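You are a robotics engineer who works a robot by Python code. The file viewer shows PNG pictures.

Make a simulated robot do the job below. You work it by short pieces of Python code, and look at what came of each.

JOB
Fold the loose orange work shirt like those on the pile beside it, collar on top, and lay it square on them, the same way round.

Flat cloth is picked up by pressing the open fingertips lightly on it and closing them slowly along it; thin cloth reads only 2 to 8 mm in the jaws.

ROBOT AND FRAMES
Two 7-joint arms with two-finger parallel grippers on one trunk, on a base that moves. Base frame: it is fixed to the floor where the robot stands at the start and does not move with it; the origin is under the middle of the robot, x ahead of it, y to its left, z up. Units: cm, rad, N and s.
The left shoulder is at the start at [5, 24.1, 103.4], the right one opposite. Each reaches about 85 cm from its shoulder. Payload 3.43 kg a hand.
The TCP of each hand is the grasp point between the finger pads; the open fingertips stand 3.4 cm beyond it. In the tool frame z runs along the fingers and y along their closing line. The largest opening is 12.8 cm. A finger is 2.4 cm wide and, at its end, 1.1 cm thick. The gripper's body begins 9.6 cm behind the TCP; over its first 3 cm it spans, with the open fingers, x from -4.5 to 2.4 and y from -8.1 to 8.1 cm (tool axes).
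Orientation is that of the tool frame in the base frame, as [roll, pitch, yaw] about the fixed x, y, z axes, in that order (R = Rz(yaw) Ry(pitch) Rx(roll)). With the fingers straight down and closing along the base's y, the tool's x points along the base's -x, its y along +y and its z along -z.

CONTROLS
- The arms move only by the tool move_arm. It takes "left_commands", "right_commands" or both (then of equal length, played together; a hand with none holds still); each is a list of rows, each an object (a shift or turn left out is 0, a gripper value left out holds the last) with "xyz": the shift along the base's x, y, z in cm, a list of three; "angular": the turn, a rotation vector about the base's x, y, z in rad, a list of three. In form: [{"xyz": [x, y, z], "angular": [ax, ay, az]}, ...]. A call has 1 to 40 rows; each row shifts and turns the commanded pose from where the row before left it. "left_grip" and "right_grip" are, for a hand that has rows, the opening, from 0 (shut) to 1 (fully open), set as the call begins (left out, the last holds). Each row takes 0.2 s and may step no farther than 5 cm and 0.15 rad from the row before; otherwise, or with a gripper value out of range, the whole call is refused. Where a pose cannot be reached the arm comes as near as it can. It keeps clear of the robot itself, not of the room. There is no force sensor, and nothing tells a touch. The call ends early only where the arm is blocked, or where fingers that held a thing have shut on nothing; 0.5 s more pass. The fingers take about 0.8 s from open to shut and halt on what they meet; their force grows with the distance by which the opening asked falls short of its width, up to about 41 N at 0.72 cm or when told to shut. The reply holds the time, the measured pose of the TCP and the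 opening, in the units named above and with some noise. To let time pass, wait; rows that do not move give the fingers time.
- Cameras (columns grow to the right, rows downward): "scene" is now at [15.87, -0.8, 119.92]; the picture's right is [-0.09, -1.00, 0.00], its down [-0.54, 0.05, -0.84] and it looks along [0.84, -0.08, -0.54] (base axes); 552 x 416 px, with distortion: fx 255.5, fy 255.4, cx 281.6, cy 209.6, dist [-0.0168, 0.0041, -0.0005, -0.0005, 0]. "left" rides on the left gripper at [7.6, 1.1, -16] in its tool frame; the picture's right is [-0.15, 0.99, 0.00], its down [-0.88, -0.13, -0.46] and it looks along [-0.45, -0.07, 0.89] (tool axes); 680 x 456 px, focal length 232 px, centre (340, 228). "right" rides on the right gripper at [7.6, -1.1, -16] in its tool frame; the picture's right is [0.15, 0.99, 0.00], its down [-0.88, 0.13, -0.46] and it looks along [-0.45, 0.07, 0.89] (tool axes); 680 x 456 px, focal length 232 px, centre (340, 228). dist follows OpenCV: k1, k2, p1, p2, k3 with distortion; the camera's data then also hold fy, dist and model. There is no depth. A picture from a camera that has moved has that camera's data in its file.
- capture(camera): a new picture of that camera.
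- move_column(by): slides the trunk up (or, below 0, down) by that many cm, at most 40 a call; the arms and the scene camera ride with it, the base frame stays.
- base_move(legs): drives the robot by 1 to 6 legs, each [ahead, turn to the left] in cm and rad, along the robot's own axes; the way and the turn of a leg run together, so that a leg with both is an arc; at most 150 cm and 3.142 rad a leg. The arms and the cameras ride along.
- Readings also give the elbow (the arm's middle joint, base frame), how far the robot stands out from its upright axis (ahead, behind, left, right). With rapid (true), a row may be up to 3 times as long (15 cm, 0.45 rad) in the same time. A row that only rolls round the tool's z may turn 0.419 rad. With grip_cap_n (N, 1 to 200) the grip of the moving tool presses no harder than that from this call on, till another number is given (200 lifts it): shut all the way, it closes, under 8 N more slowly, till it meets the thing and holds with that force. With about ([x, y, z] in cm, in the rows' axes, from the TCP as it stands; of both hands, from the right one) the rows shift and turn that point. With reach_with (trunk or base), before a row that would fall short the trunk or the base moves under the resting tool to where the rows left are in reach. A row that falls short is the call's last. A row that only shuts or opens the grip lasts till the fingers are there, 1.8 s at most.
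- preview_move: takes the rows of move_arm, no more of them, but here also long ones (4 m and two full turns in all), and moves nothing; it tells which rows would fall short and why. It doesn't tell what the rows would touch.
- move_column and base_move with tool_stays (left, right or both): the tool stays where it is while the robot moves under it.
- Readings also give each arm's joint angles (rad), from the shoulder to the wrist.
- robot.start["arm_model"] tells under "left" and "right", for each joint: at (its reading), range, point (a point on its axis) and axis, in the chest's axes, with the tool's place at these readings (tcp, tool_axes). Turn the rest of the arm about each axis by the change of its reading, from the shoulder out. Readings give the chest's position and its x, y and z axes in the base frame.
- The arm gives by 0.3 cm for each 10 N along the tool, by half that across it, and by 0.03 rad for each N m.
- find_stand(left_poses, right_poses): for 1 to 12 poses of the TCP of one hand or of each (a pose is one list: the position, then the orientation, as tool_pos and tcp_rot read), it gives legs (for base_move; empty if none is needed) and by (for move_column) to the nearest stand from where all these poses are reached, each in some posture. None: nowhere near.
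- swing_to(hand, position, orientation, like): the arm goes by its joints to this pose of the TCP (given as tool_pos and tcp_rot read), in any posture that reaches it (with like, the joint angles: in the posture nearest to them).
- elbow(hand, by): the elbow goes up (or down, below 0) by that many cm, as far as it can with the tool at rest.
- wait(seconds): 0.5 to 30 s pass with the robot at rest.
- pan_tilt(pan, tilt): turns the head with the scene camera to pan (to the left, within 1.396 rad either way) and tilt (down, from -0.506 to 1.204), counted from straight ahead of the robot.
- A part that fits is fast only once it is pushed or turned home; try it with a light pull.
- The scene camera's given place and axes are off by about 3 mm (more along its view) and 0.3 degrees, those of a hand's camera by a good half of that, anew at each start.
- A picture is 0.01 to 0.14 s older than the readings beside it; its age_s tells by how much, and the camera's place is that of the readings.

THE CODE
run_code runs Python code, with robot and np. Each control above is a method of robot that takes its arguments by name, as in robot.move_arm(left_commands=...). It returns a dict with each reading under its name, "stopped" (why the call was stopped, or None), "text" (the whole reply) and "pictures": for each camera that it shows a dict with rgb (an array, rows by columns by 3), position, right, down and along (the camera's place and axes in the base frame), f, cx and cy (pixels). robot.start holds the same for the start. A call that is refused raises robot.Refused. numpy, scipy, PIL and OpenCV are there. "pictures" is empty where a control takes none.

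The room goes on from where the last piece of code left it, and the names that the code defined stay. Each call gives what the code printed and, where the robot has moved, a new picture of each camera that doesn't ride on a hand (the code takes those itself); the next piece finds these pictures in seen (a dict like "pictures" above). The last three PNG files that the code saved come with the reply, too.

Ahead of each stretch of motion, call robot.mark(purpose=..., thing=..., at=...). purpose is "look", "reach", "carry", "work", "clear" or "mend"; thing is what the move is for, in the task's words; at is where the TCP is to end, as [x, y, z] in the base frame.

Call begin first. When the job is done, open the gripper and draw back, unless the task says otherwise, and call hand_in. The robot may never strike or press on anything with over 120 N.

Request:
begin()

```text
The code runs in /workdir/runs/start0.
t: 0.0
left_tool_pos: [42.35, 12.07, 113.02]
left_tcp_rot: [-3.142, 0.0, 3.14]
left_finger_gap: 12.79
left_joint angles: [2.646, 0.286, -2.173, 1.272, -0.572, 1.758, -2.388]
left_elbow: [20.4, 31.3, 129.4]
right_tool_pos: [32.25, -18.71, 107.21]
right_tcp_rot: [-3.142, 0.0, 3.142]
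right_finger_gap: 12.79
right_joint angles: [2.656, 0.744, -1.943, 1.887, -0.723, 1.738, -2.077]
right_elbow: [16.9, -43.7, 124.3]
trunk travel left (down, up): [-20.5, 19.6]
robot x, y, heading: [0.13, -0.15, -0.002]
stands out: [47.0, 28.0, 39.0, 50.0]
chest position: [-0.0, 0.0, 103.35]
chest axes: [[1.0, 0.0, 0.0], [0.0, 1.0, 0.0], [0.0, 0.0, 1.0]]
head pan, tilt: [-0.091, 0.576]
at 0 s; pictures: scene
```

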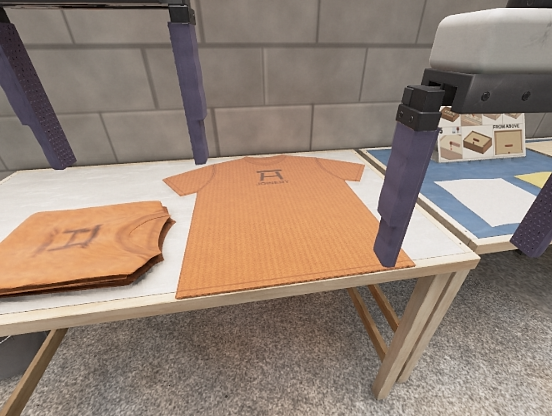

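```python
import numpy as np, cv2
from PIL import Image
print(robot.start.keys())
print(robot.start['text'])
for k,v in robot.start['pictures'].items():
    print(k,{a:b for a,b in v.items() if a!='rgb'})
print(robot.start['arm_model'])
P={}
for c in ['scene','left','right']:
    r=robot.capture(camera=c)
    p=r['pictures'][c];P[c]=p
    print(c,{a:b for a,b in p.items() if a!='rgb'})
    im=Image.fromarray(p['rgb']); im=im.resize((im.width*2,im.height*2),Image.LANCZOS); im.save(f'{c}0.png')
```

```text
dict_keys(['stopped', 'text', 't', 'left_tool_pos', 'left_tcp_rot', 'left_finger_gap', 'left_joint angles', 'left_elbow', 'right_tool_pos', 'right_tcp_rot', 'right_finger_gap', 'right_joint angles', 'right_elbow', 'trunk travel left (down, up)', 'robot x, y, heading', 'stands out', 'chest position', 'chest axes', 'head pan, tilt', 'pictures', 'arm_model'])
t: 0.0
left_tool_pos: [42.35, 12.07, 113.02]
left_tcp_rot: [-3.142, 0.0, 3.14]
left_finger_gap: 12.79
left_joint angles: [2.646, 0.286, -2.173, 1.272, -0.572, 1.758, -2.388]
left_elbow: [20.4, 31.3, 129.4]
right_tool_pos: [32.25, -18.71, 107.21]
right_tcp_rot: [-3.142, 0.0, 3.142]
right_finger_gap: 12.79
right_joint angles: [2.656, 0.744, -1.943, 1.887, -0.723, 1.738, -2.077]
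right_elbow: [16.9, -43.7, 124.3]
trunk travel left (down, up): [-20.5, 19.6]
robot x, y, heading: [0.13, -0.15, -0.002]
stands out: [47.0, 28.0, 39.0, 50.0]
chest position: [-0.0, 0.0, 103.35]
chest axes: [[1.0, 0.0, 0.0], [0.0, 1.0, 0.0], [0.0, 0.0, 1.0]]
head pan, tilt: [-0.091, 0.576]
scene {'position': array([ 15.87,  -0.8 , 119.92]), 'right': array([-0.0901, -0.9959,  0.    ]), 'down': array([-0.542,  0.049, -0.839]), 'along': array([ 0.8356, -0.0756, -0.5442]), 'f': 255.5, 'cx': 281.6, 'cy': 209.6, 'fy': 255.4, 'dist': array([-0.0168,  0.0041, -0.0005, -0.0005,  0.    ]), 'model': 'radial', 'age_s': 0.021}
right {'position': array([ 24.68, -19.82, 123.24]), 'right': array([-1.463e-01,  9.892e-01,  2.000e-04]), 'down': array([0.8805, 0.1302, 0.4557]), 'along': array([ 0.4508,  0.0668, -0.8902]), 'f': 231.6, 'cx': 340.0, 'cy': 228.0, 'age_s': 0.035}
left {'position': array([ 34.75,  13.18, 128.95]), 'right': array([ 1.475e-01,  9.891e-01, -1.000e-04]), 'down': array([ 0.8804, -0.1313,  0.4556]), 'along': array([ 0.4506, -0.0673, -0.8902]), 'f': 231.6, 'cx': 340.0, 'cy': 228.0, 'age_s': 0.041}
{'left': {'at': [2.64574, 0.28606, -2.17241, 1.27252, -0.57229, 1.75772, -2.38778], 'range': [[-1.15192, 2.96706], [-0.40143, 2.56563], [-2.56563, 2.56563], [0.03491, 2.51327], [-2.86234, 2.86234], [-2.00713, 2.00713], [-3.00197, 3.00197]], 'point': [[5.0, 17.68, 0.0], [5.0, 24.12, 0.0], [9.24, 26.74, 7.85], [20.36, 31.28, 26.03], [27.75, 25.82, 29.47], [42.35, 12.09, 33.27], [42.35, 12.09, 27.77]], 'axis': [[0.0, -1.0, 0.0], [-0.8796, 0.0, 0.4757], [-0.4564, -0.2821, -0.8439], [0.6492, 0.543, -0.5326], [-0.7157, 0.6731, -0.1862], [0.6852, 0.7284, -0.0006], [0.0001, 0.0007, 1.0]], 'slides': [False, False, False, False, False, False, False], 'tcp': [42.35, 12.07, 9.67], 'tool_axes':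 [[-1.0, 0.001, 0.0001], [0.001, 1.0, -0.0007], [-0.0001, -0.0007, -1.0]]}, 'right': {'at': [2.65691, 0.74299, -1.94238, 1.88653, -0.72204, 1.73887, -2.07712], 'range': [[-1.15192, 2.96706], [-0.40143, 2.56563], [-2.56563, 2.56563], [0.03491, 2.51327], [-2.86234, 2.86234], [-2.00713, 2.00713], [-3.00197, 3.00197]], 'point': [[5.0, -17.67, 0.0], [5.0, -24.11, 0.0], [8.19, -30.41, 6.06], [16.87, -43.71, 20.98], [22.49, -36.29, 24.06], [32.24, -18.7, 27.46], [32.24, -18.7, 21.96]], 'axis': [[0.0, -1.0, 0.0], [0.8848, 0.0, -0.466], [0.3432, -0.6765, 0.6516], [-0.7099, 0.2675, 0.6515], [0.478, 0.8624, 0.1668], [-0.8746, 0.4848, -0.0002], [0.0, -0.0004, -1.0]], 'slides': [False, False, False, False, False, False, False], 'tcp': [32.24, -18.71, 3.86], 'tool_axes': [[-1.0, -0.0001, 0.0], [-0.0001, 1.0, -0.0004], [0.0, -0.0004, -1.0]]}}
scene {'position': array([ 15.87,  -0.8 , 119.92]), 'right': array([-0.0901, -0.9959,  0.    ]), 'down': array([-0.542,  0.049, -0.839]), 'along': array([ 0.8356, -0.0756, -0.5442]), 'f': 255.5, 'cx': 281.6, 'cy': 209.6, 'fy': 255.4, 'dist': array([-0.0168,  0.0041, -0.0005, -0.0005,  0.    ]), 'model': 'radial', 'age_s': 0.021}
left {'position': array([ 34.75,  13.18, 128.95]), 'right': array([ 1.475e-01,  9.891e-01, -1.000e-04]), 'down': array([ 0.8804, -0.1313,  0.4556]), 'along': array([ 0.4506, -0.0673, -0.8902]), 'f': 231.6, 'cx': 340.0, 'cy': 228.0, 'age_s': 0.041}
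right {'position': array([ 24.68, -19.82, 123.24]), 'right': array([-1.463e-01,  9.892e-01,  2.000e-04]), 'down': array([0.8805, 0.1302, 0.4557]), 'along': array([ 0.4508,  0.0668, -0.8902]), 'f': 231.6, 'cx': 340.0, 'cy': 228.0, 'age_s': 0.035}
at 0 s; pictures: scene0.png, left0.png, right0.png
```

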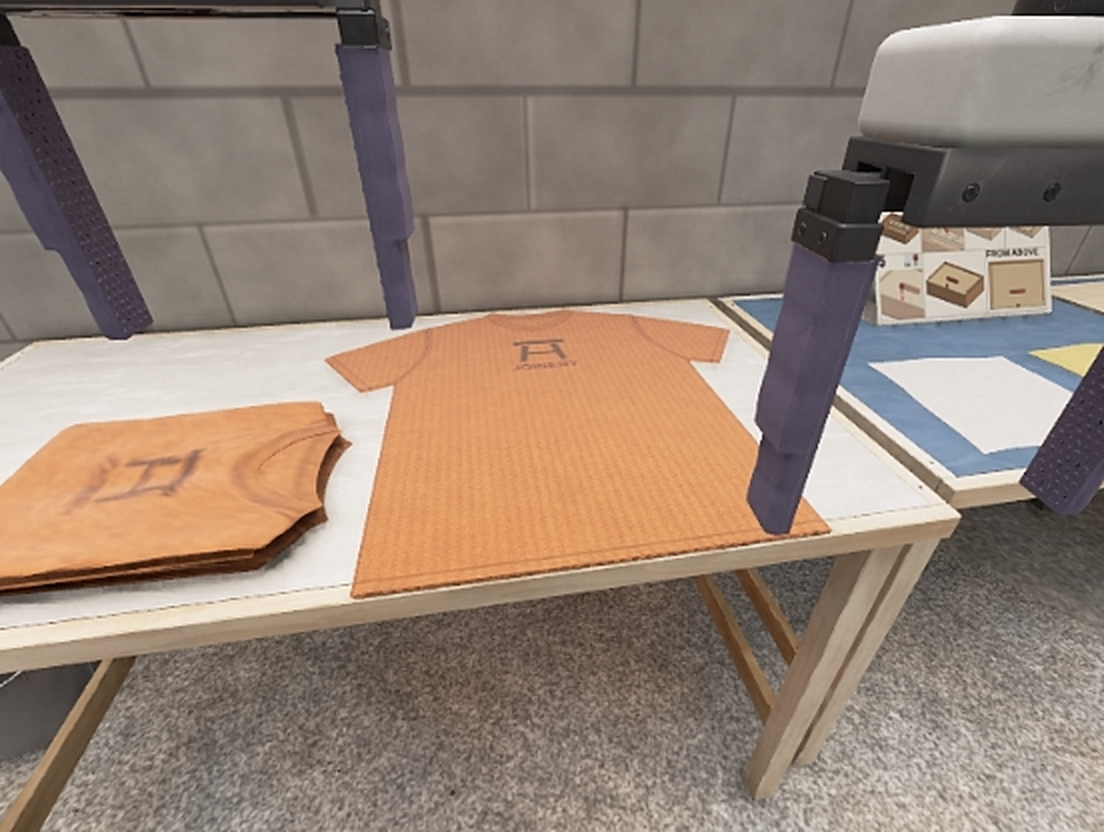

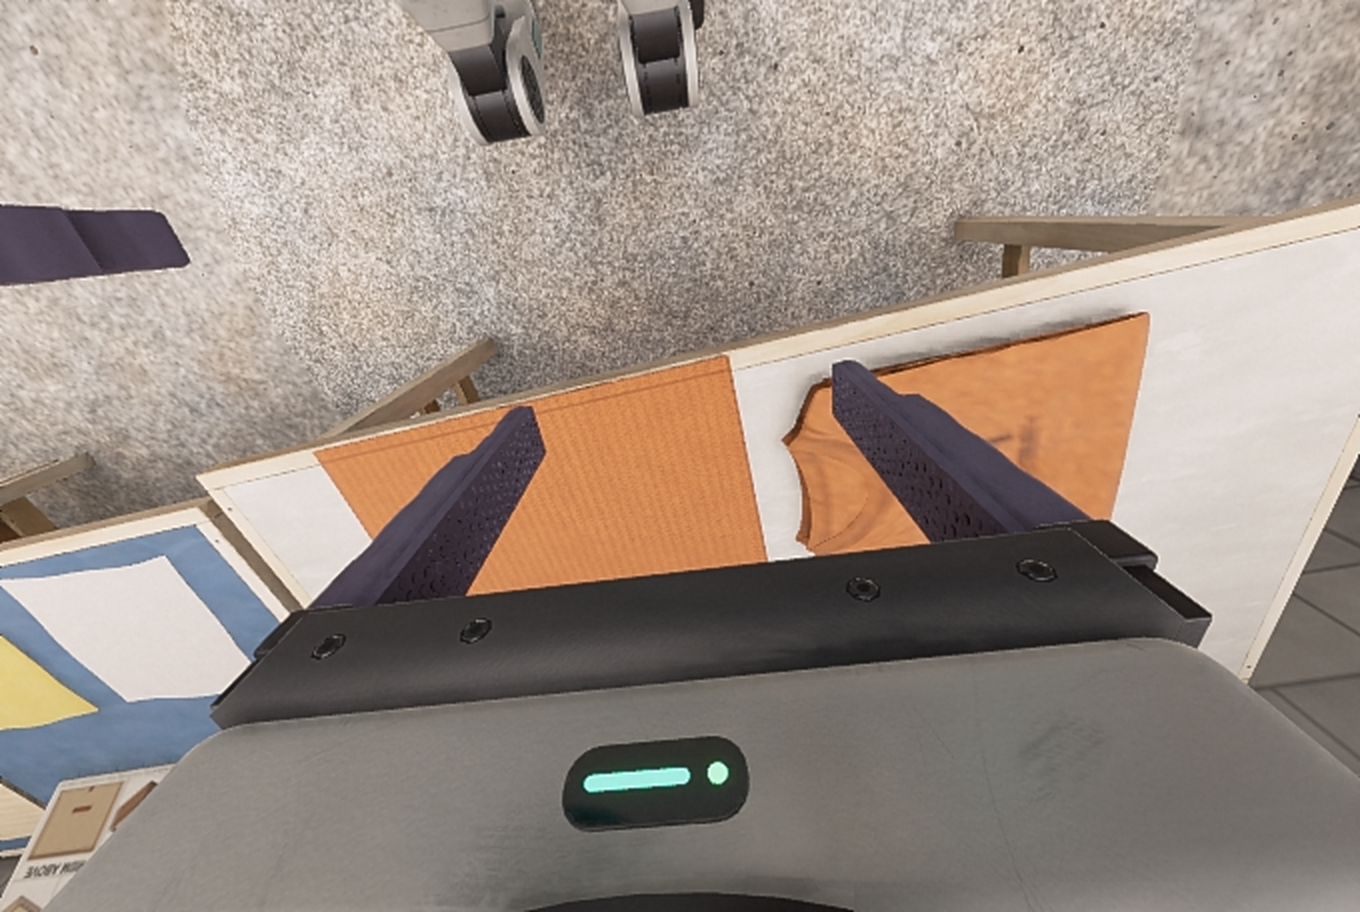

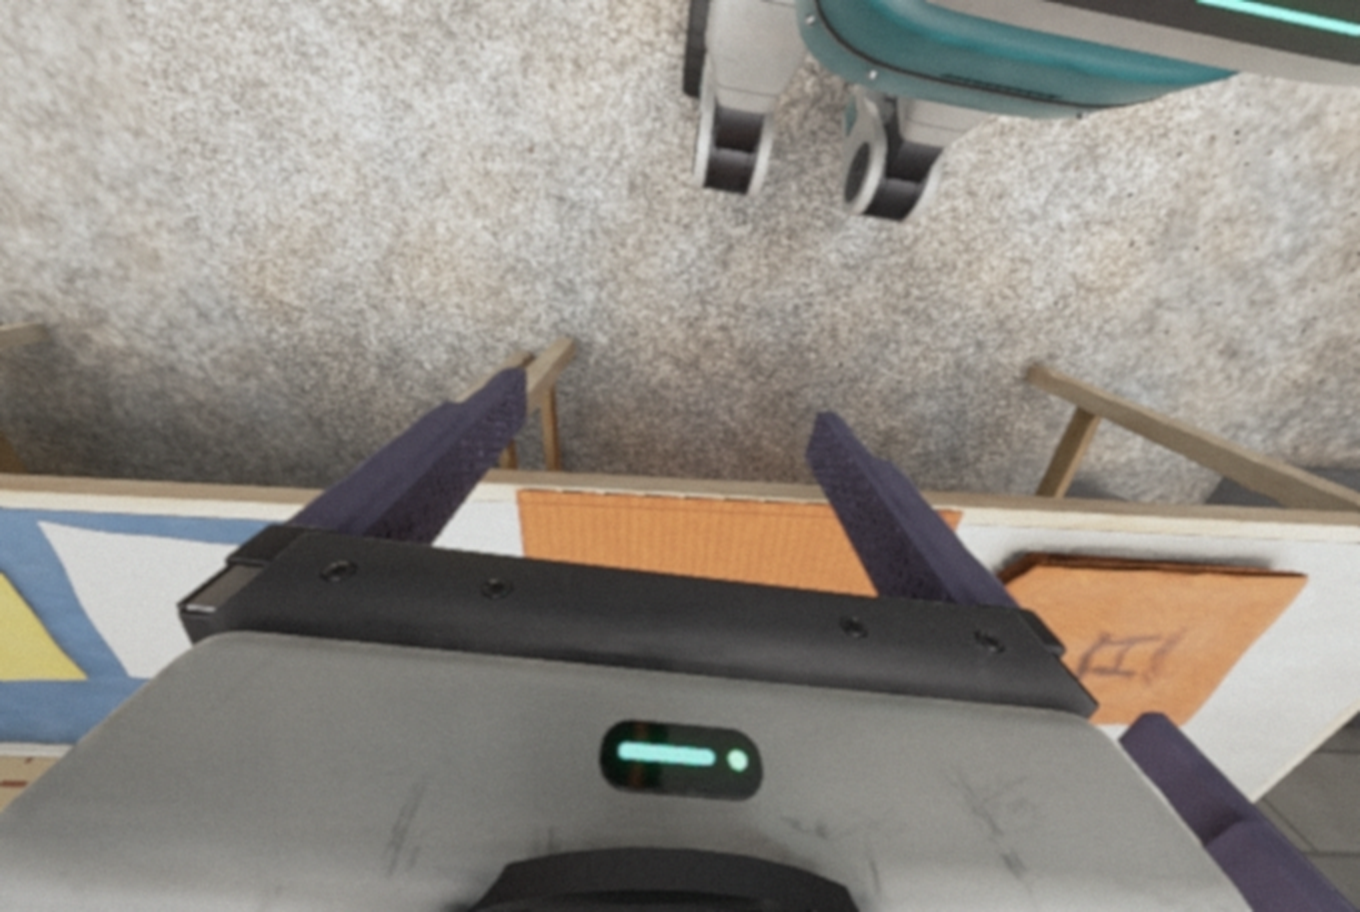

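```python
def ray(p,u,v):
    if 'dist' in p and p.get('dist') is not None:
        K=np.array([[p['f'],0,p['cx']],[0,p.get('fy',p['f']),p['cy']],[0,0,1]])
        x,y=cv2.undistortPoints(np.array([[[u,v]]],float),K,np.array(p['dist']))[0,0]
    else:
        x=(u-p['cx'])/p['f'];y=(v-p['cy'])/p['f']
    d=np.array(p['along'])+x*np.array(p['right'])+y*np.array(p['down'])
    return np.array(p['position']),d/np.linalg.norm(d)
def onz(p,u,v,z):
    o,d=ray(p,u,v);return o+d*(z-o[2])/d[2]
def proj(p,X):
    X=np.atleast_2d(np.array(X,float))-p['position']
    z=X@p['along'];x=X@p['right']/z;y=X@p['down']/z
    if p.get('dist') is not None:
        k1,k2,p1,p2,k3=p['dist'];r2=x*x+y*y;c=1+k1*r2+k2*r2*r2+k3*r2**3
        x,y=x*c+2*p1*x*y+p2*(r2+2*x*x),y*c+p1*(r2+2*y*y)+2*p2*x*y
    return np.stack([p['f']*x+p['cx'],p.get('fy',p['f'])*y+p['cy'],z],1)
def tri(obs):
    A=np.zeros((3,3));b=np.zeros(3);R=[]
    for p,u,v in obs:
        o,d=ray(p,u,v);M=np.eye(3)-np.outer(d,d);A+=M;b+=M@o;R.append((o,M))
    X=np.linalg.solve(A,b)
    return X.round(2),[round(float(np.linalg.norm(M@(X-o))),2) for o,M in R]
def h(u,v):return (u/2-0.25,v/2-0.25)
S,L,R=P['scene'],P['left'],P['right']
print('hem L',tri([(S,*h(351,597)),(L,*h(728,355)),(R,*h(963,511))]))
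print('hem R',tri([(S,*h(831,531)),(L,*h(314,452)),(R,*h(517,489))]))
print('table corner',tri([(S,*h(960,515)),(L,*h(196,477))]))
print('pile corner',tri([(L,*h(1148,314)),(R,*h(1305,576))]))
print('pile collar',tri([(S,*h(322,507)),(L,*h(784,440))]))
def crop(p,u0,v0,u1,v1,s,name):
    im=Image.fromarray(p['rgb']).crop((u0,v0,u1,v1));im=im.resize((im.width*s,im.height*s),Image.BICUBIC);im.save(name)
crop(S,0,180,200,320,6,'a.png');crop(S,150,140,430,310,5,'b.png');crop(L,370,140,600,300,5,'c.png')
```

```text
hem L (array([48.74, 16.26, 79.52]), [0.21, 0.36, 0.36])
hem R (array([ 52.85, -33.45,  79.84]), [0.19, 0.22, 0.33])
table corner (array([ 53.6 , -49.06,  79.98]), [0.07, 0.07])
pile corner (array([50.26, 57.76, 81.52]), [0.4, 0.4])
pile collar (array([57.73, 21.03, 83.12]), [0.19, 0.19])
at 0 s; pictures: a.png, b.png, c.png
```

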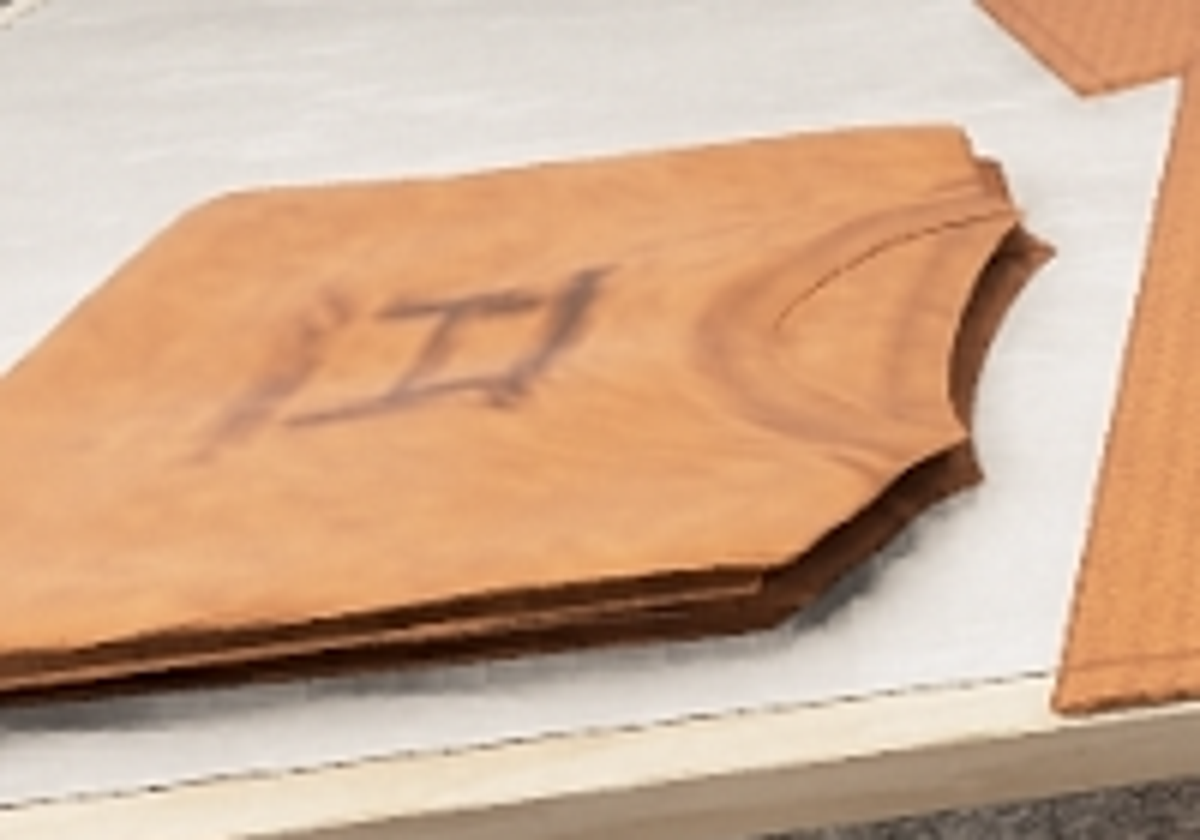

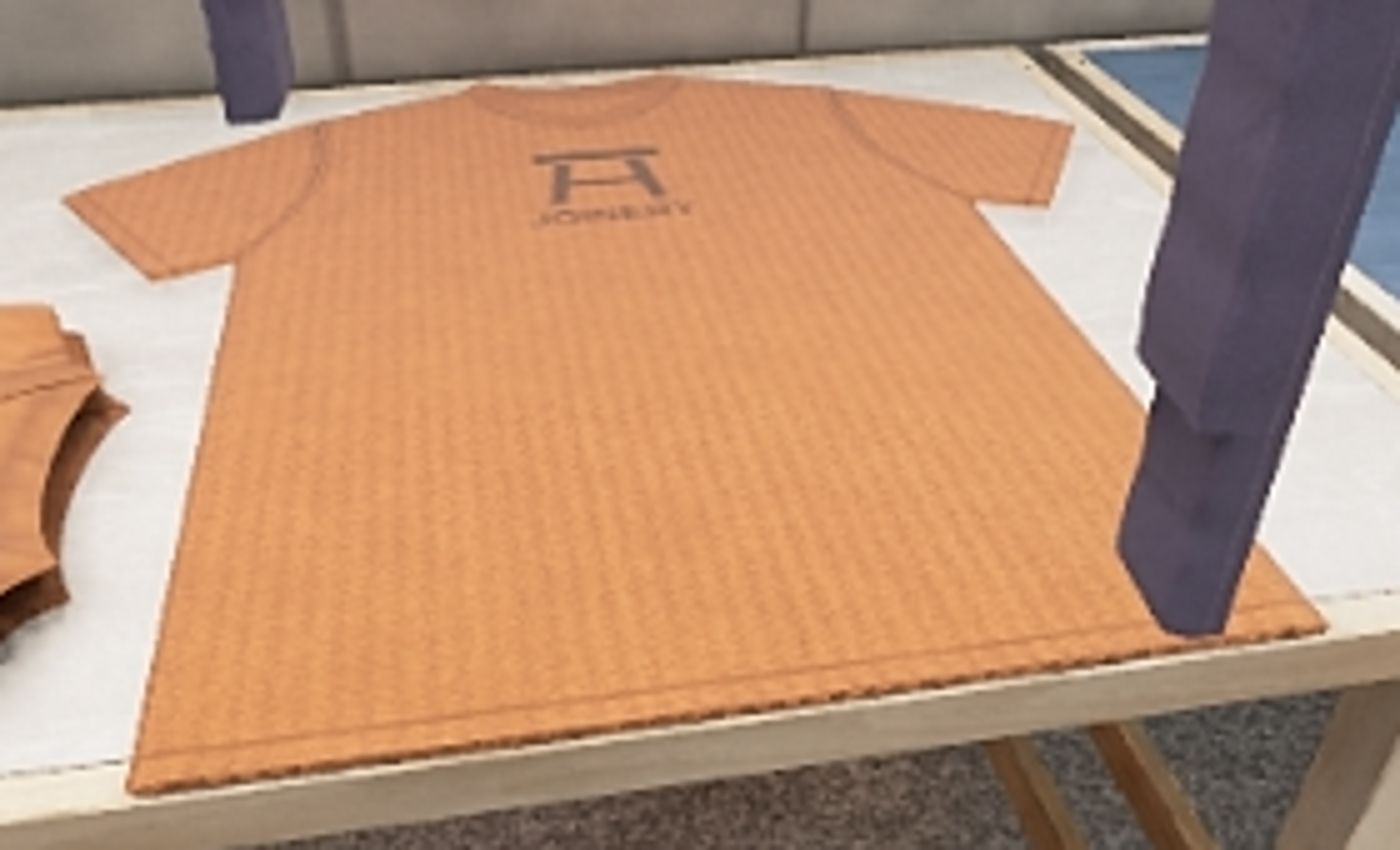

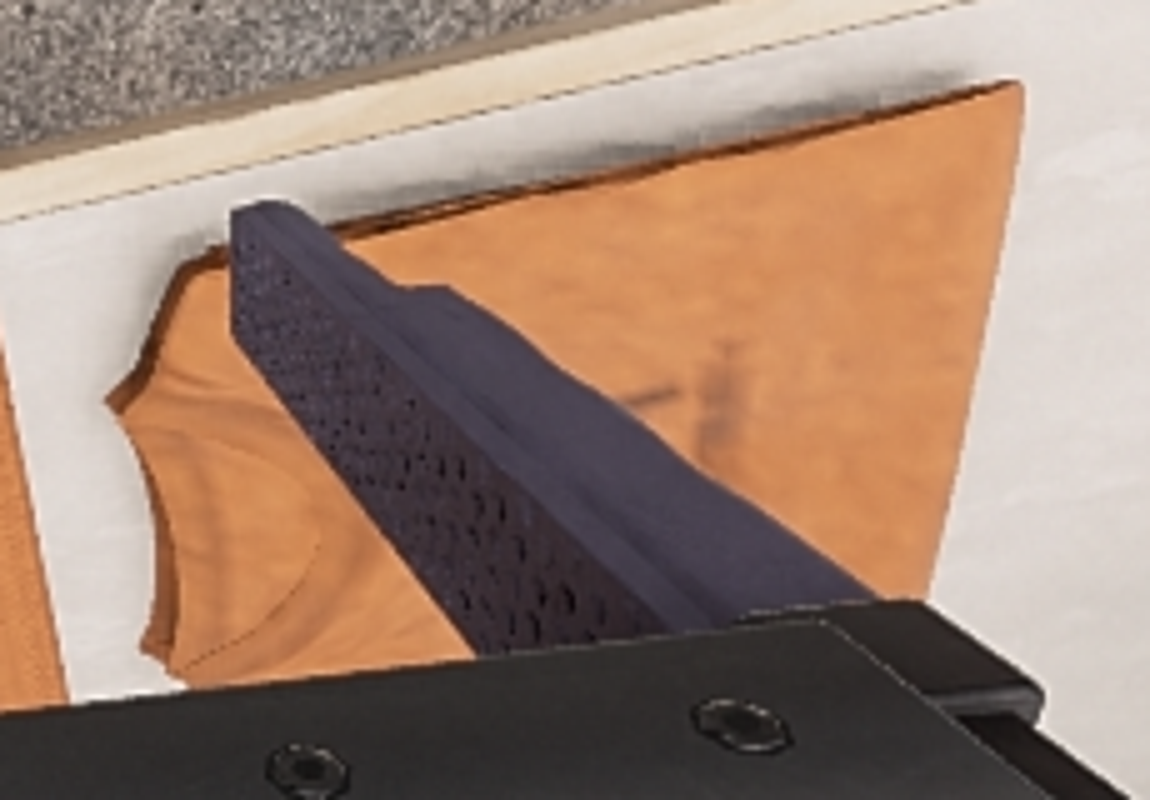

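```python
def topview(p,z,x0=40,x1=130,y0=-60,y1=90,s=8,name='top.png',grid=True,marks=None):
    xs=x1-(np.arange(int((x1-x0)*s))+.5)/s; ys=y1-(np.arange(int((y1-y0)*s))+.5)/s
    X,Y=np.meshgrid(xs,ys,indexing='ij')
    q=proj(p,np.stack([X.ravel(),Y.ravel(),np.full(X.size,z)],1))
    mx=q[:,0].reshape(X.shape).astype(np.float32);my=q[:,1].reshape(X.shape).astype(np.float32)
    mx[q[:,2].reshape(X.shape)<=0]=-1
    im=cv2.remap(np.ascontiguousarray(p['rgb']),mx,my,cv2.INTER_CUBIC)
    if grid:
        ov=im.copy()
        for x in range(int(np.ceil(x0/10)*10),int(x1)+1,10):
            r=int((x1-x)*s);cv2.line(ov,(0,r),(im.shape[1],r),(0,90,255),1)
        for y in range(int(np.ceil(y0/10)*10),int(y1)+1,10):
            c=int((y1-y)*s);cv2.line(ov,(c,0),(c,im.shape[0]),(0,90,255),1)
        im=cv2.addWeighted(im,.65,ov,.35,0)
        for x in range(int(np.ceil(x0/10)*10),int(x1)+1,10):
            cv2.putText(im,str(x),(2,int((x1-x)*s)-2),0,.45,(255,0,0),1)
        for y in range(int(np.ceil(y0/10)*10),int(y1)+1,10):
            cv2.putText(im,str(y),(int((y1-y)*s)+2,12),0,.45,(255,0,0),1)
    if marks is not None:
        for m in marks: cv2.circle(im,(int((y1-m[1])*s),int((x1-m[0])*s)),3,(0,255,0),-1)
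    if name: Image.fromarray(im).save(name)
    return im
topview(S,79.7,name='a.png');topview(L,82.5,name='b.png');topview(S,82.5,name='c.png')
def b5(u,v): return (150+u/5-.4,140+v/5-.4)
for n,(u,v) in dict(hemL=(127,795),hemR=(1328,628),pitL=(235,265),pitR=(975,203),cuffLlo=(155,281),cuffLhi=(62,200),cuffRlo=(1050,207),cuffRhi=(1075,125),shL=(320,123),shR=(832,88),neckL=(475,84),neckR=(675,76),logo=(598,155),text=(612,213)).items():
    print(n,onz(S,*b5(u,v),79.7).round(1))
```

```text
hemL [48.7 16.4 79.7]
hemR [ 52.9 -33.3  79.7]
pitL [90.1 20.  79.7]
pitR [ 94.6 -30.2  79.7]
cuffLlo [88.5 24.7 79.7]
cuffLhi [100.9  34.1  79.7]
cuffRlo [ 93.5 -35.3  79.7]
cuffRhi [107.5 -42.3  79.7]
shL [113.2  17.6  79.7]
shR [117.  -24.6  79.7]
neckL [120.6   5.6  79.7]
neckR [120.9 -11.6  79.7]
logo [105.1  -4.2  79.7]
text [95.3 -4.6 79.7]
at 0 s; pictures: a.png, b.png, c.png
```

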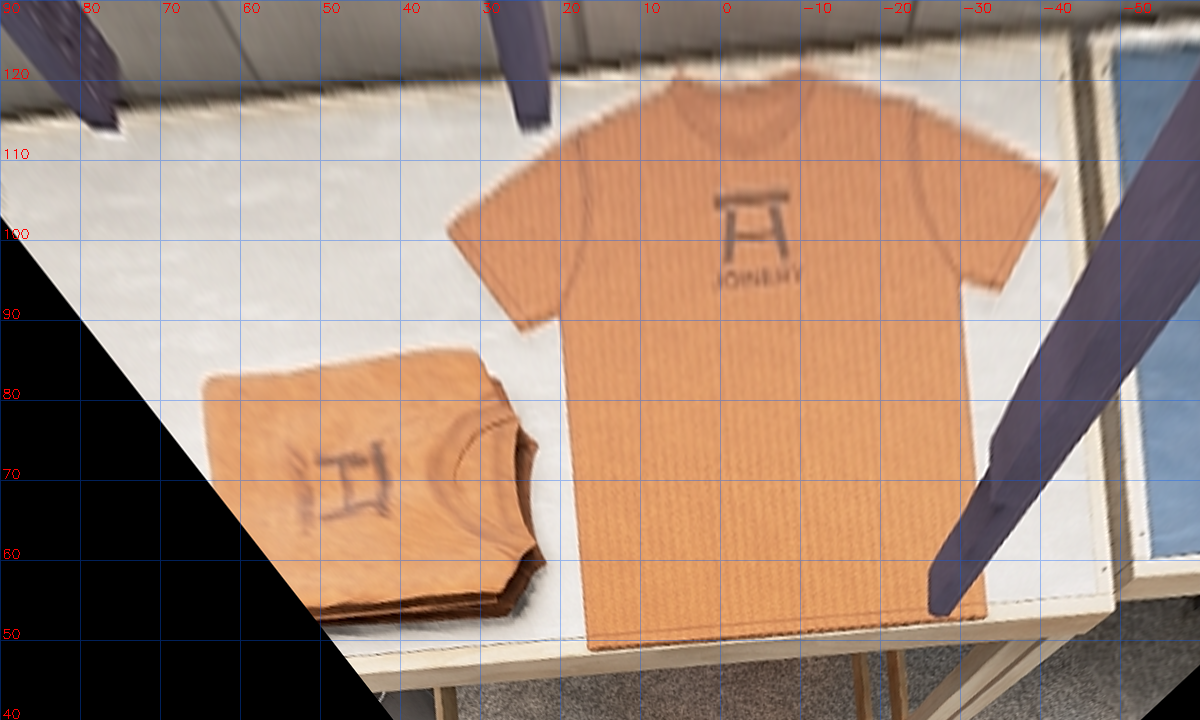

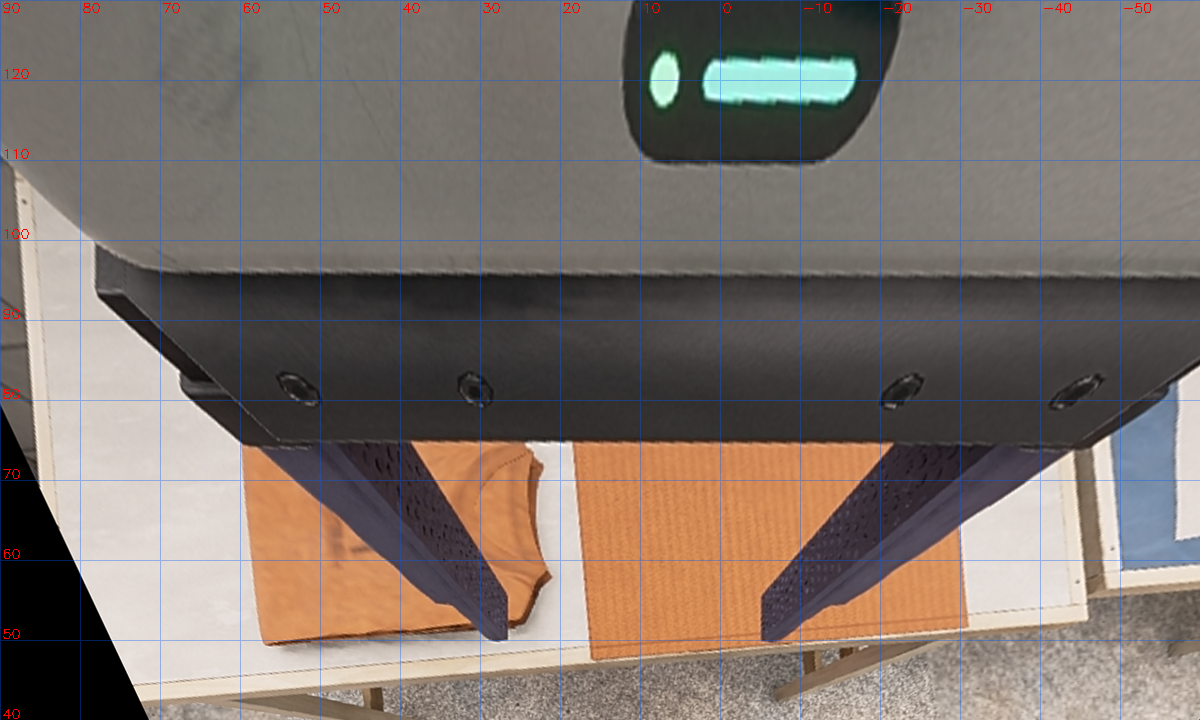

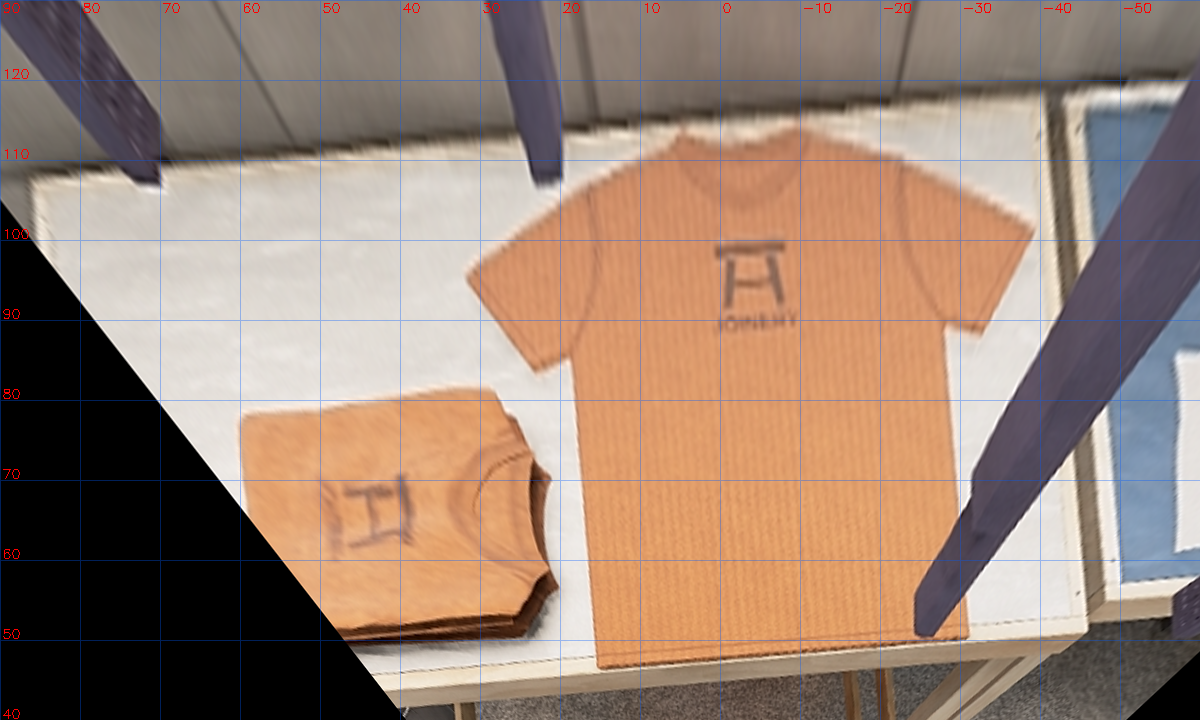

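```python
print('knee R',tri([(L,*h(503,138)),(R,*h(728,190))]))
print('knee L',tri([(L,*h(665,113)),(R,*h(888,217))]))
print('leg left foot',tri([(L,*h(958,228)),(R,*h(1032,372))]), onz(L,*h(958,228),0))
print('leg right foot',tri([(L,*h(492,348)),(R,*h(570,346)),(S,*h(762,797))]), onz(L,*h(492,348),0))
print('neighbour corner',tri([(S,*h(950,492)),(L,*h(207,500))]))
print('paper',tri([(S,*h(985,453)),(L,*h(164,556))]))
crop(R,300,0,680,130,3,'a.png');crop(L,180,0,400,90,5,'b.png')
from scipy.spatial.transform import Rotation as Rot
def Rt(yaw=0,tilt=0,lean=0):
    # fingers down, closing along y; tilt>0: fingers point ahead(+x); lean>0: fingers point to +y ; then yaw about z
    R0=np.array([[-1,0,0],[0,1,0],[0,0,-1.]])
    return Rot.from_euler('z',yaw).as_matrix()@Rot.from_euler('x',lean).as_matrix()@Rot.from_euler('y',-tilt).as_matrix()@R0
def rpy(M): return Rot.from_matrix(M).as_euler('xyz').tolist()
for t in [0,.3,.5,.7]:
    M=Rt(0.084,t)
    a=robot.find_stand(left_poses=[list(np.array([116,-17,79.7])-3.4*M[:,2])+rpy(M)],right_poses=[[54,-22.5,83.1]+rpy(Rt(0.084,0))])
    print(t,a)
```

```text
knee R (array([ 19.4 , -13.06,  40.45]), [0.2, 0.2])
knee L (array([19.59, 12.99, 39.71]), [0.11, 0.11])
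leg left foot (array([47.34, 82.19, -1.68]), [0.35, 0.35]) [46.85365026 81.41695284  0.        ]
leg right foot (array([ 59.39, -46.24,  -5.68]), [0.29, 1.04, 1.32]) [ 58.59631317 -43.61405562   0.        ]
neighbour corner (array([ 56.85, -49.96,  80.21]), [0.25, 0.25])
paper (array([ 64.14, -60.93,  79.96]), [0.0, 0.0])
0 {'stopped': None, 'text': 'legs: None\nby: None', 'legs': None, 'by': None, 'pictures': {}}
0.3 {'stopped': None, 'text': 'legs: None\nby: None', 'legs': None, 'by': None, 'pictures': {}}
0.5 {'stopped': None, 'text': 'legs: [[0.0, -0.244], [30.92, 0.0], [0.0, -0.803]]\nby: -10.0', 'legs': [[0.0, -0.244], [30.92, 0.0], [0.0, -0.803]], 'by': -10.0, 'pictures': {}}
0.7 {'stopped': None, 'text': 'legs: [[0.0, -0.244], [30.92, 0.0], [0.0, -0.803]]\nby: -10.0', 'legs': [[0.0, -0.244], [30.92, 0.0], [0.0, -0.803]], 'by': -10.0, 'pictures': {}}
at 0 s; pictures: scene, a.png, b.png
```

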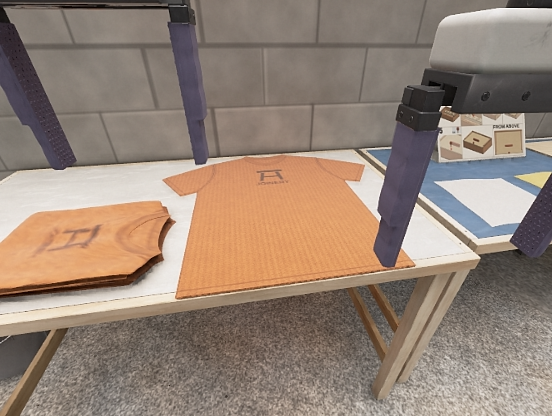

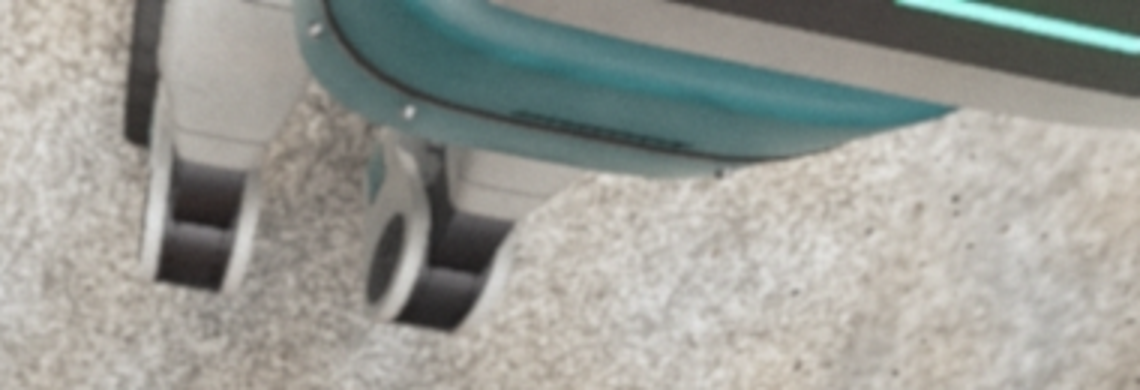

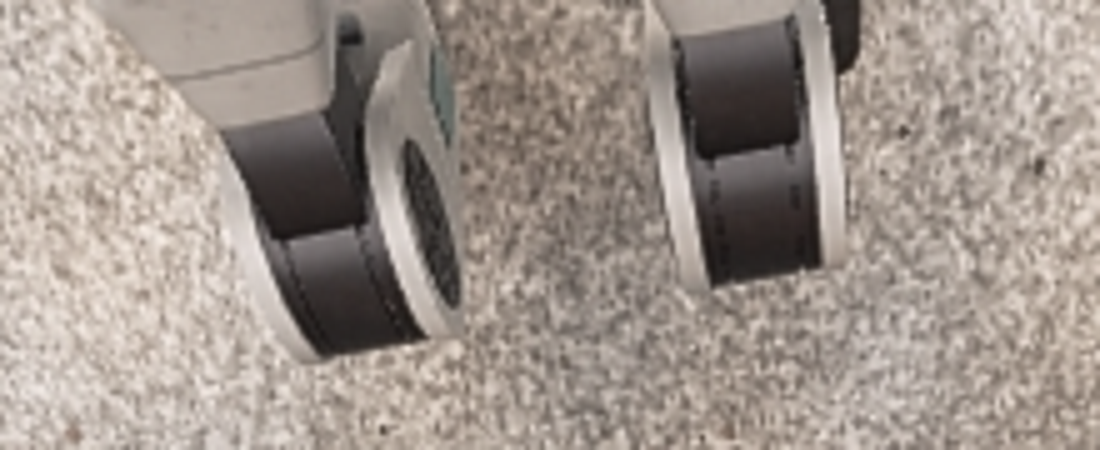

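```python
def legs_end(legs,p=(0.13,-0.15,-0.002)):
    x,y,a=p
    for d,t in legs:
        if abs(t)<1e-6: x+=d*np.cos(a);y+=d*np.sin(a)
        else:
            r=d/t;x+=r*(np.sin(a+t)-np.sin(a));y+=-r*(np.cos(a+t)-np.cos(a));a+=t
    return np.round([x,y,a],3)
for X in [80,90,95,100,105,110,115,125]:
    a=robot.find_stand(left_poses=[[X,0,83.1]+rpy(Rt())])
    print(X,a['legs'],a['by'],legs_end(a['legs']) if a['legs'] else None)
for X in [80,85,90,95,100]:
    a=robot.find_stand(left_poses=[[X,20,83.1]+rpy(Rt())],right_poses=[[X,-20,83.1]+rpy(Rt())])
    print(X,a['legs'],a['by'],legs_end(a['legs']) if a['legs'] else None)
r=robot.preview_move(left_commands=[{'xyz':[20,0,-20]}],right_commands=[{'xyz':[20,0,-20]}]);print(r)
```

```text
80 [[0.0, -0.244], [30.92, 0.0], [0.0, 0.244]] 0.0 [ 3.0119e+01 -7.6800e+00 -2.0000e-03]
90 [[0.0, -0.644], [37.5, 0.0], [0.0, 0.382]] 0.0 [ 30.074 -22.725  -0.264]
95 [[0.0, -0.464], [33.54, 0.0], [0.0, -0.059]] 0.0 [ 30.094 -15.22   -0.525]
100 [[0.0, -0.244], [30.92, 0.0], [0.0, -0.803]] -10.0 [30.119 -7.68  -1.049]
105 [[0.0, -0.244], [30.92, 0.0], [0.0, -0.803]] -10.0 [30.119 -7.68  -1.049]
110 [[0.0, -0.244], [30.92, 0.0], [0.0, -1.326]] 0.0 [30.119 -7.68  -1.572]
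115 None None None
125 None None None
80 [[30.0, 0.0]] 0.0 [ 3.013e+01 -2.100e-01 -2.000e-03]
85 [[30.0, 0.0]] 0.0 [ 3.013e+01 -2.100e-01 -2.000e-03]
90 [[30.0, 0.0]] 0.0 [ 3.013e+01 -2.100e-01 -2.000e-03]
95 None None None
100 None None None
{'stopped': None, 'text': 'every row is in reach', 'every row is in reach': '', 'pictures': {}}
at 0 s; pictures: scene
```

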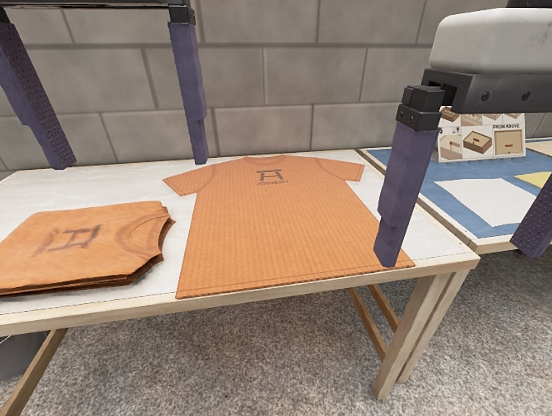

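```python
for X,Y in [(-130,0),(0,150),(0,-150),(60,100),(130,150),(60,-120),(100,60),(100,-60)]:
    a=robot.find_stand(left_poses=[[X,Y,83.1]+rpy(Rt())])
    print(X,Y,a['by'],legs_end(a['legs']) if a['legs'] else None)
AM=robot.start['arm_model']
def fk(side,q):
    m=AM[side];Rm=np.eye(3);t=np.zeros(3);pts=[];axs=[]
    for i in range(7):
        p=Rm@np.array(m['point'][i])+t;a=Rm@np.array(m['axis'][i]);a/=np.linalg.norm(a)
        pts.append(p);axs.append(a)
        Q=Rot.from_rotvec(a*(q[i]-m['at'][i])).as_matrix()
        Rm=Q@Rm;t=Q@(t-p)+p
    return Rm@np.array(m['tcp'])+t,Rm@np.array(m['tool_axes']).T,np.array(pts),np.array(axs)
def ik(side,p,M,q0,it=80):
    rg=np.array(AM[side]['range']);q=np.array(q0,float)
    for k in range(it):
        x,Rm,pts,axs=fk(side,q)
        e=np.r_[(p-x)/30,Rot.from_matrix(M@Rm.T).as_rotvec()]
        if np.linalg.norm(e)<1e-3:break
        J=np.r_[np.cross(axs,x-pts).T/30,axs.T]
        free=np.ones(7,bool)
        for _ in range(3):
            Jf=J*free
            dq=Jf.T@np.linalg.solve(Jf@Jf.T+.003*np.eye(6),e)
            bad=((q<=rg[:,0]+.021)&(dq<0))|((q>=rg[:,1]-.021)&(dq>0))
            if not bad.any():break
            free&=~bad
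        dq*=min(1,.3/np.abs(dq).max());q=np.clip(q+dq,rg[:,0]+.02,rg[:,1]-.02)
    return q,np.linalg.norm(e)*30,pts
print(fk('left',AM['left']['at'])[:2])
```

```text
-130 0 0.0 [-8.9937e+01 -2.2382e+01 -2.0000e-03]
0 150 0.0 [ 3.120e-01  8.235e+01 -2.000e-03]
0 -150 0.0 [ -15.123 -112.62    -1.049]
60 100 0.0 [ 2.2726e+01  4.4800e+01 -2.0000e-03]
130 150 None None
60 -120 10.0 [ 2.98670e+01 -1.05223e+02 -2.00000e-03]
100 60 0.0 [22.726 44.8   -1.049]
100 -60 0.0 [ 37.395 -82.753  -0.526]
(array([42.35, 12.07,  9.67]), array([[-1.e+00,  1.e-03, -1.e-04],
       [ 1.e-03,  1.e+00, -7.e-04],
       [ 1.e-04, -7.e-04, -1.e+00]]))
at 0 s; pictures: scene
```

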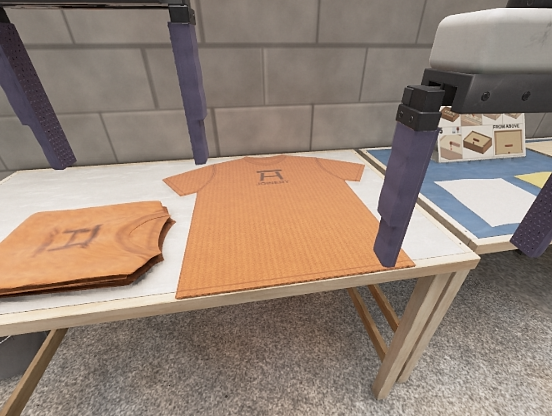

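```python
from scipy.interpolate import PchipInterpolator
from scipy.spatial.transform import Slerp
TH=0.0843;O=np.array([50.3,-8.5,0]);RZ=lambda a:Rot.from_euler('z',a).as_matrix()
W=lambda u,v,z:O+RZ(TH)@np.array([u,v,z],float)
T=lambda p:RZ(-TH)@(np.array(p,float)-O)
def Hd(yaw=0,tilt=0,lean=0):
    # table frame: spin about the fingers by yaw, then tilt (fingers toward +u), lean (fingers toward +v)
    return RZ(TH)@Rot.from_euler('x',lean).as_matrix()@Rot.from_euler('y',-tilt).as_matrix()@RZ(yaw)@np.array([[-1,0,0],[0,1,0],[0,0,-1.]])
def tipP(u,v,z,yaw=0,tilt=0,lean=0):
    M=Hd(yaw,tilt,lean);return (W(u,v,z)-3.4*M[:,2],M)
last=robot.start
def cur(side,r=None):
    r=r or last
    return np.array(r[side+'_tool_pos'],float),Rot.from_euler('xyz',r[side+'_tcp_rot']).as_matrix()
def torows(start,poses):
    rows=[];p,M=start
    for q,N in poses:
        rows.append({'xyz':(q-p).tolist(),'angular':Rot.from_matrix(N@M.T).as_rotvec().tolist()});p,M=q,N
    return rows
def inrobot(pose,stand,dz=0):
    u,v,a=stand;c=W(u,v,0);Q=RZ(-(a+TH))
    return Q@(pose[0]-c)-np.array([0,0,dz]),Q@pose[1]
def RP(x,y,z,yaw,tilt):
    return np.array([x,y,z],float),RZ(-TH)@Hd(yaw,tilt)
ZT=79.5
d=np.radians
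for st,tl in [((-22,8,d(-70)),.45),((-22,8,d(-70)),.35),((-22,4,d(-70)),.35),((-22,4,d(-65)),.4),((-22,0,d(-60)),.4),((-22,12,d(-75)),.4)]:
    Lp=[inrobot(tipP(64,-14,z,0,tl),st) for z in (ZT+14,ZT)]
    Rp=[inrobot(tipP(4,-14,z,-np.pi,0),st) for z in (ZT+14,ZT)]
    r=robot.preview_move(left_commands=torows(cur('left'),Lp),right_commands=torows(cur('right'),Rp))
    print(np.round(st,2),tl,Lp[1][0].round(1),Rp[1][0].round(1),r['text'])
```

```text
[-22.     8.    -1.22] 0.45 [49.6 71.9 82.6] [29.6 16.9 82.9] right hand would fall short: row 1, 2 (row 1: the arm would meet the robot's body; short by 2.9 cm and 0.14 rad; another posture of the arm reaches the last pose; with reach_with the robot looks for a place from which the rows are in reach)
[-22.     8.    -1.22] 0.35 [49.7 72.2 82.7] [29.6 16.9 82.9] right hand would fall short: row 1, 2 (row 1: the arm would meet the robot's body; short by 2.9 cm and 0.14 rad; another posture of the arm reaches the last pose; with reach_with the robot looks for a place from which the rows are in reach)
[-22.     4.    -1.22] 0.35 [45.9 73.6 82.7] [25.8 18.3 82.9] right hand would fall short: row 1, 2 (row 1: the arm would meet the robot's body; short by 3.5 cm and 0.157 rad; no clear posture reaches the last pose from here; it does with the tool turned by [0.087, 0.244, 0.0] rad about the base axes; with reach_with the robot looks for a place from which the rows are in reach)
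[-22.     4.    -1.13] 0.4 [52.1 69.1 82.6] [27.3 16.  82.9] right hand would fall short: row 1, 2 (row 1: the arm would meet the robot's body; short by 1.4 cm and 0.07 rad; another posture of the arm reaches the last pose; with reach_with the robot looks for a place from which the rows are in reach)
[-22.     0.    -1.05] 0.4 [54.5 66.3 82.6] [25.1 15.5 82.9] right hand would fall short: row 1, 2 (row 1: the arm would meet the robot's body; short by 0.7 cm and 0.035 rad; another posture of the arm reaches the last pose; with reach_with the robot looks for a place from which the rows are in reach)
[-22.    12.    -1.31] 0.4 [47.  75.1 82.6] [31.8 18.4 82.9] right hand would fall short: row 1, 2 (row 1: the arm would meet the robot's body; short by 4.9 cm and 0.244 rad; no clear posture reaches the last pose from here; it does with the tool turned by [0.07, 0.244, 0.0] rad about the base axes; with reach_with the robot looks for a place from which the rows are in reach)
at 0 s; pictures: scene
```

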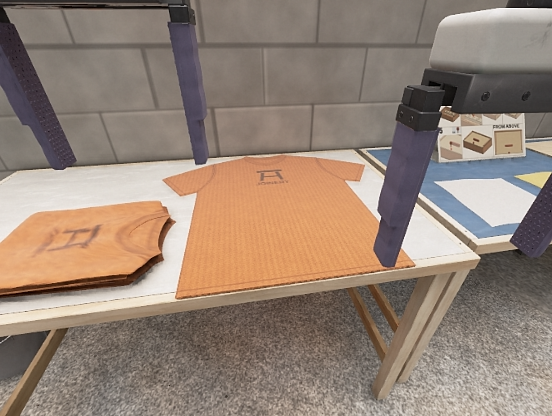

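```python
import itertools,time
t0=time.time()
for a in (-50,-55,-60,-65):
  for v0 in (0,4,8,12):
    st=(-21.5,v0,d(a));out=[]
    for tl in (.2,.3,.4,.5,.6,.7):
        Lp=[inrobot(tipP(64,-14,z,0,tl),st) for z in (ZT+14,ZT)]
        r=robot.preview_move(left_commands=torows(cur('left'),Lp))
        if 'every' in r['text']:break
    else: tl=None
    for tr in (0,.15,.3):
        Lp=[inrobot(tipP(64,-14,z,0,tl or .7),st) for z in (ZT+14,ZT)]
        Rp=[inrobot(tipP(4,-14,z,-np.pi,tr),st) for z in (ZT+14,ZT)]
        r=robot.preview_move(left_commands=torows(cur('left'),Lp),right_commands=torows(cur('right'),Rp))
        if 'right' not in r['text']:break
    else: tr=None
    print(a,v0,tl,tr,round(time.time()-t0))
```

```text
-50 0 0.4 0.15 1
-50 4 0.5 0 2
-50 8 0.6 0 3
-50 12 0.7 0 4
-55 0 0.4 0.3 5
-55 4 0.4 0 6
-55 8 0.5 0 7
-55 12 0.6 0 8
-60 0 0.3 None 8
-60 4 0.4 0.3 10
-60 8 0.4 0 10
-60 12 0.5 0 11
-65 0 0.3 None 12
-65 4 0.3 None 13
-65 8 0.4 0 13
-65 12 0.5 0 14
at 0 s; pictures: scene
```

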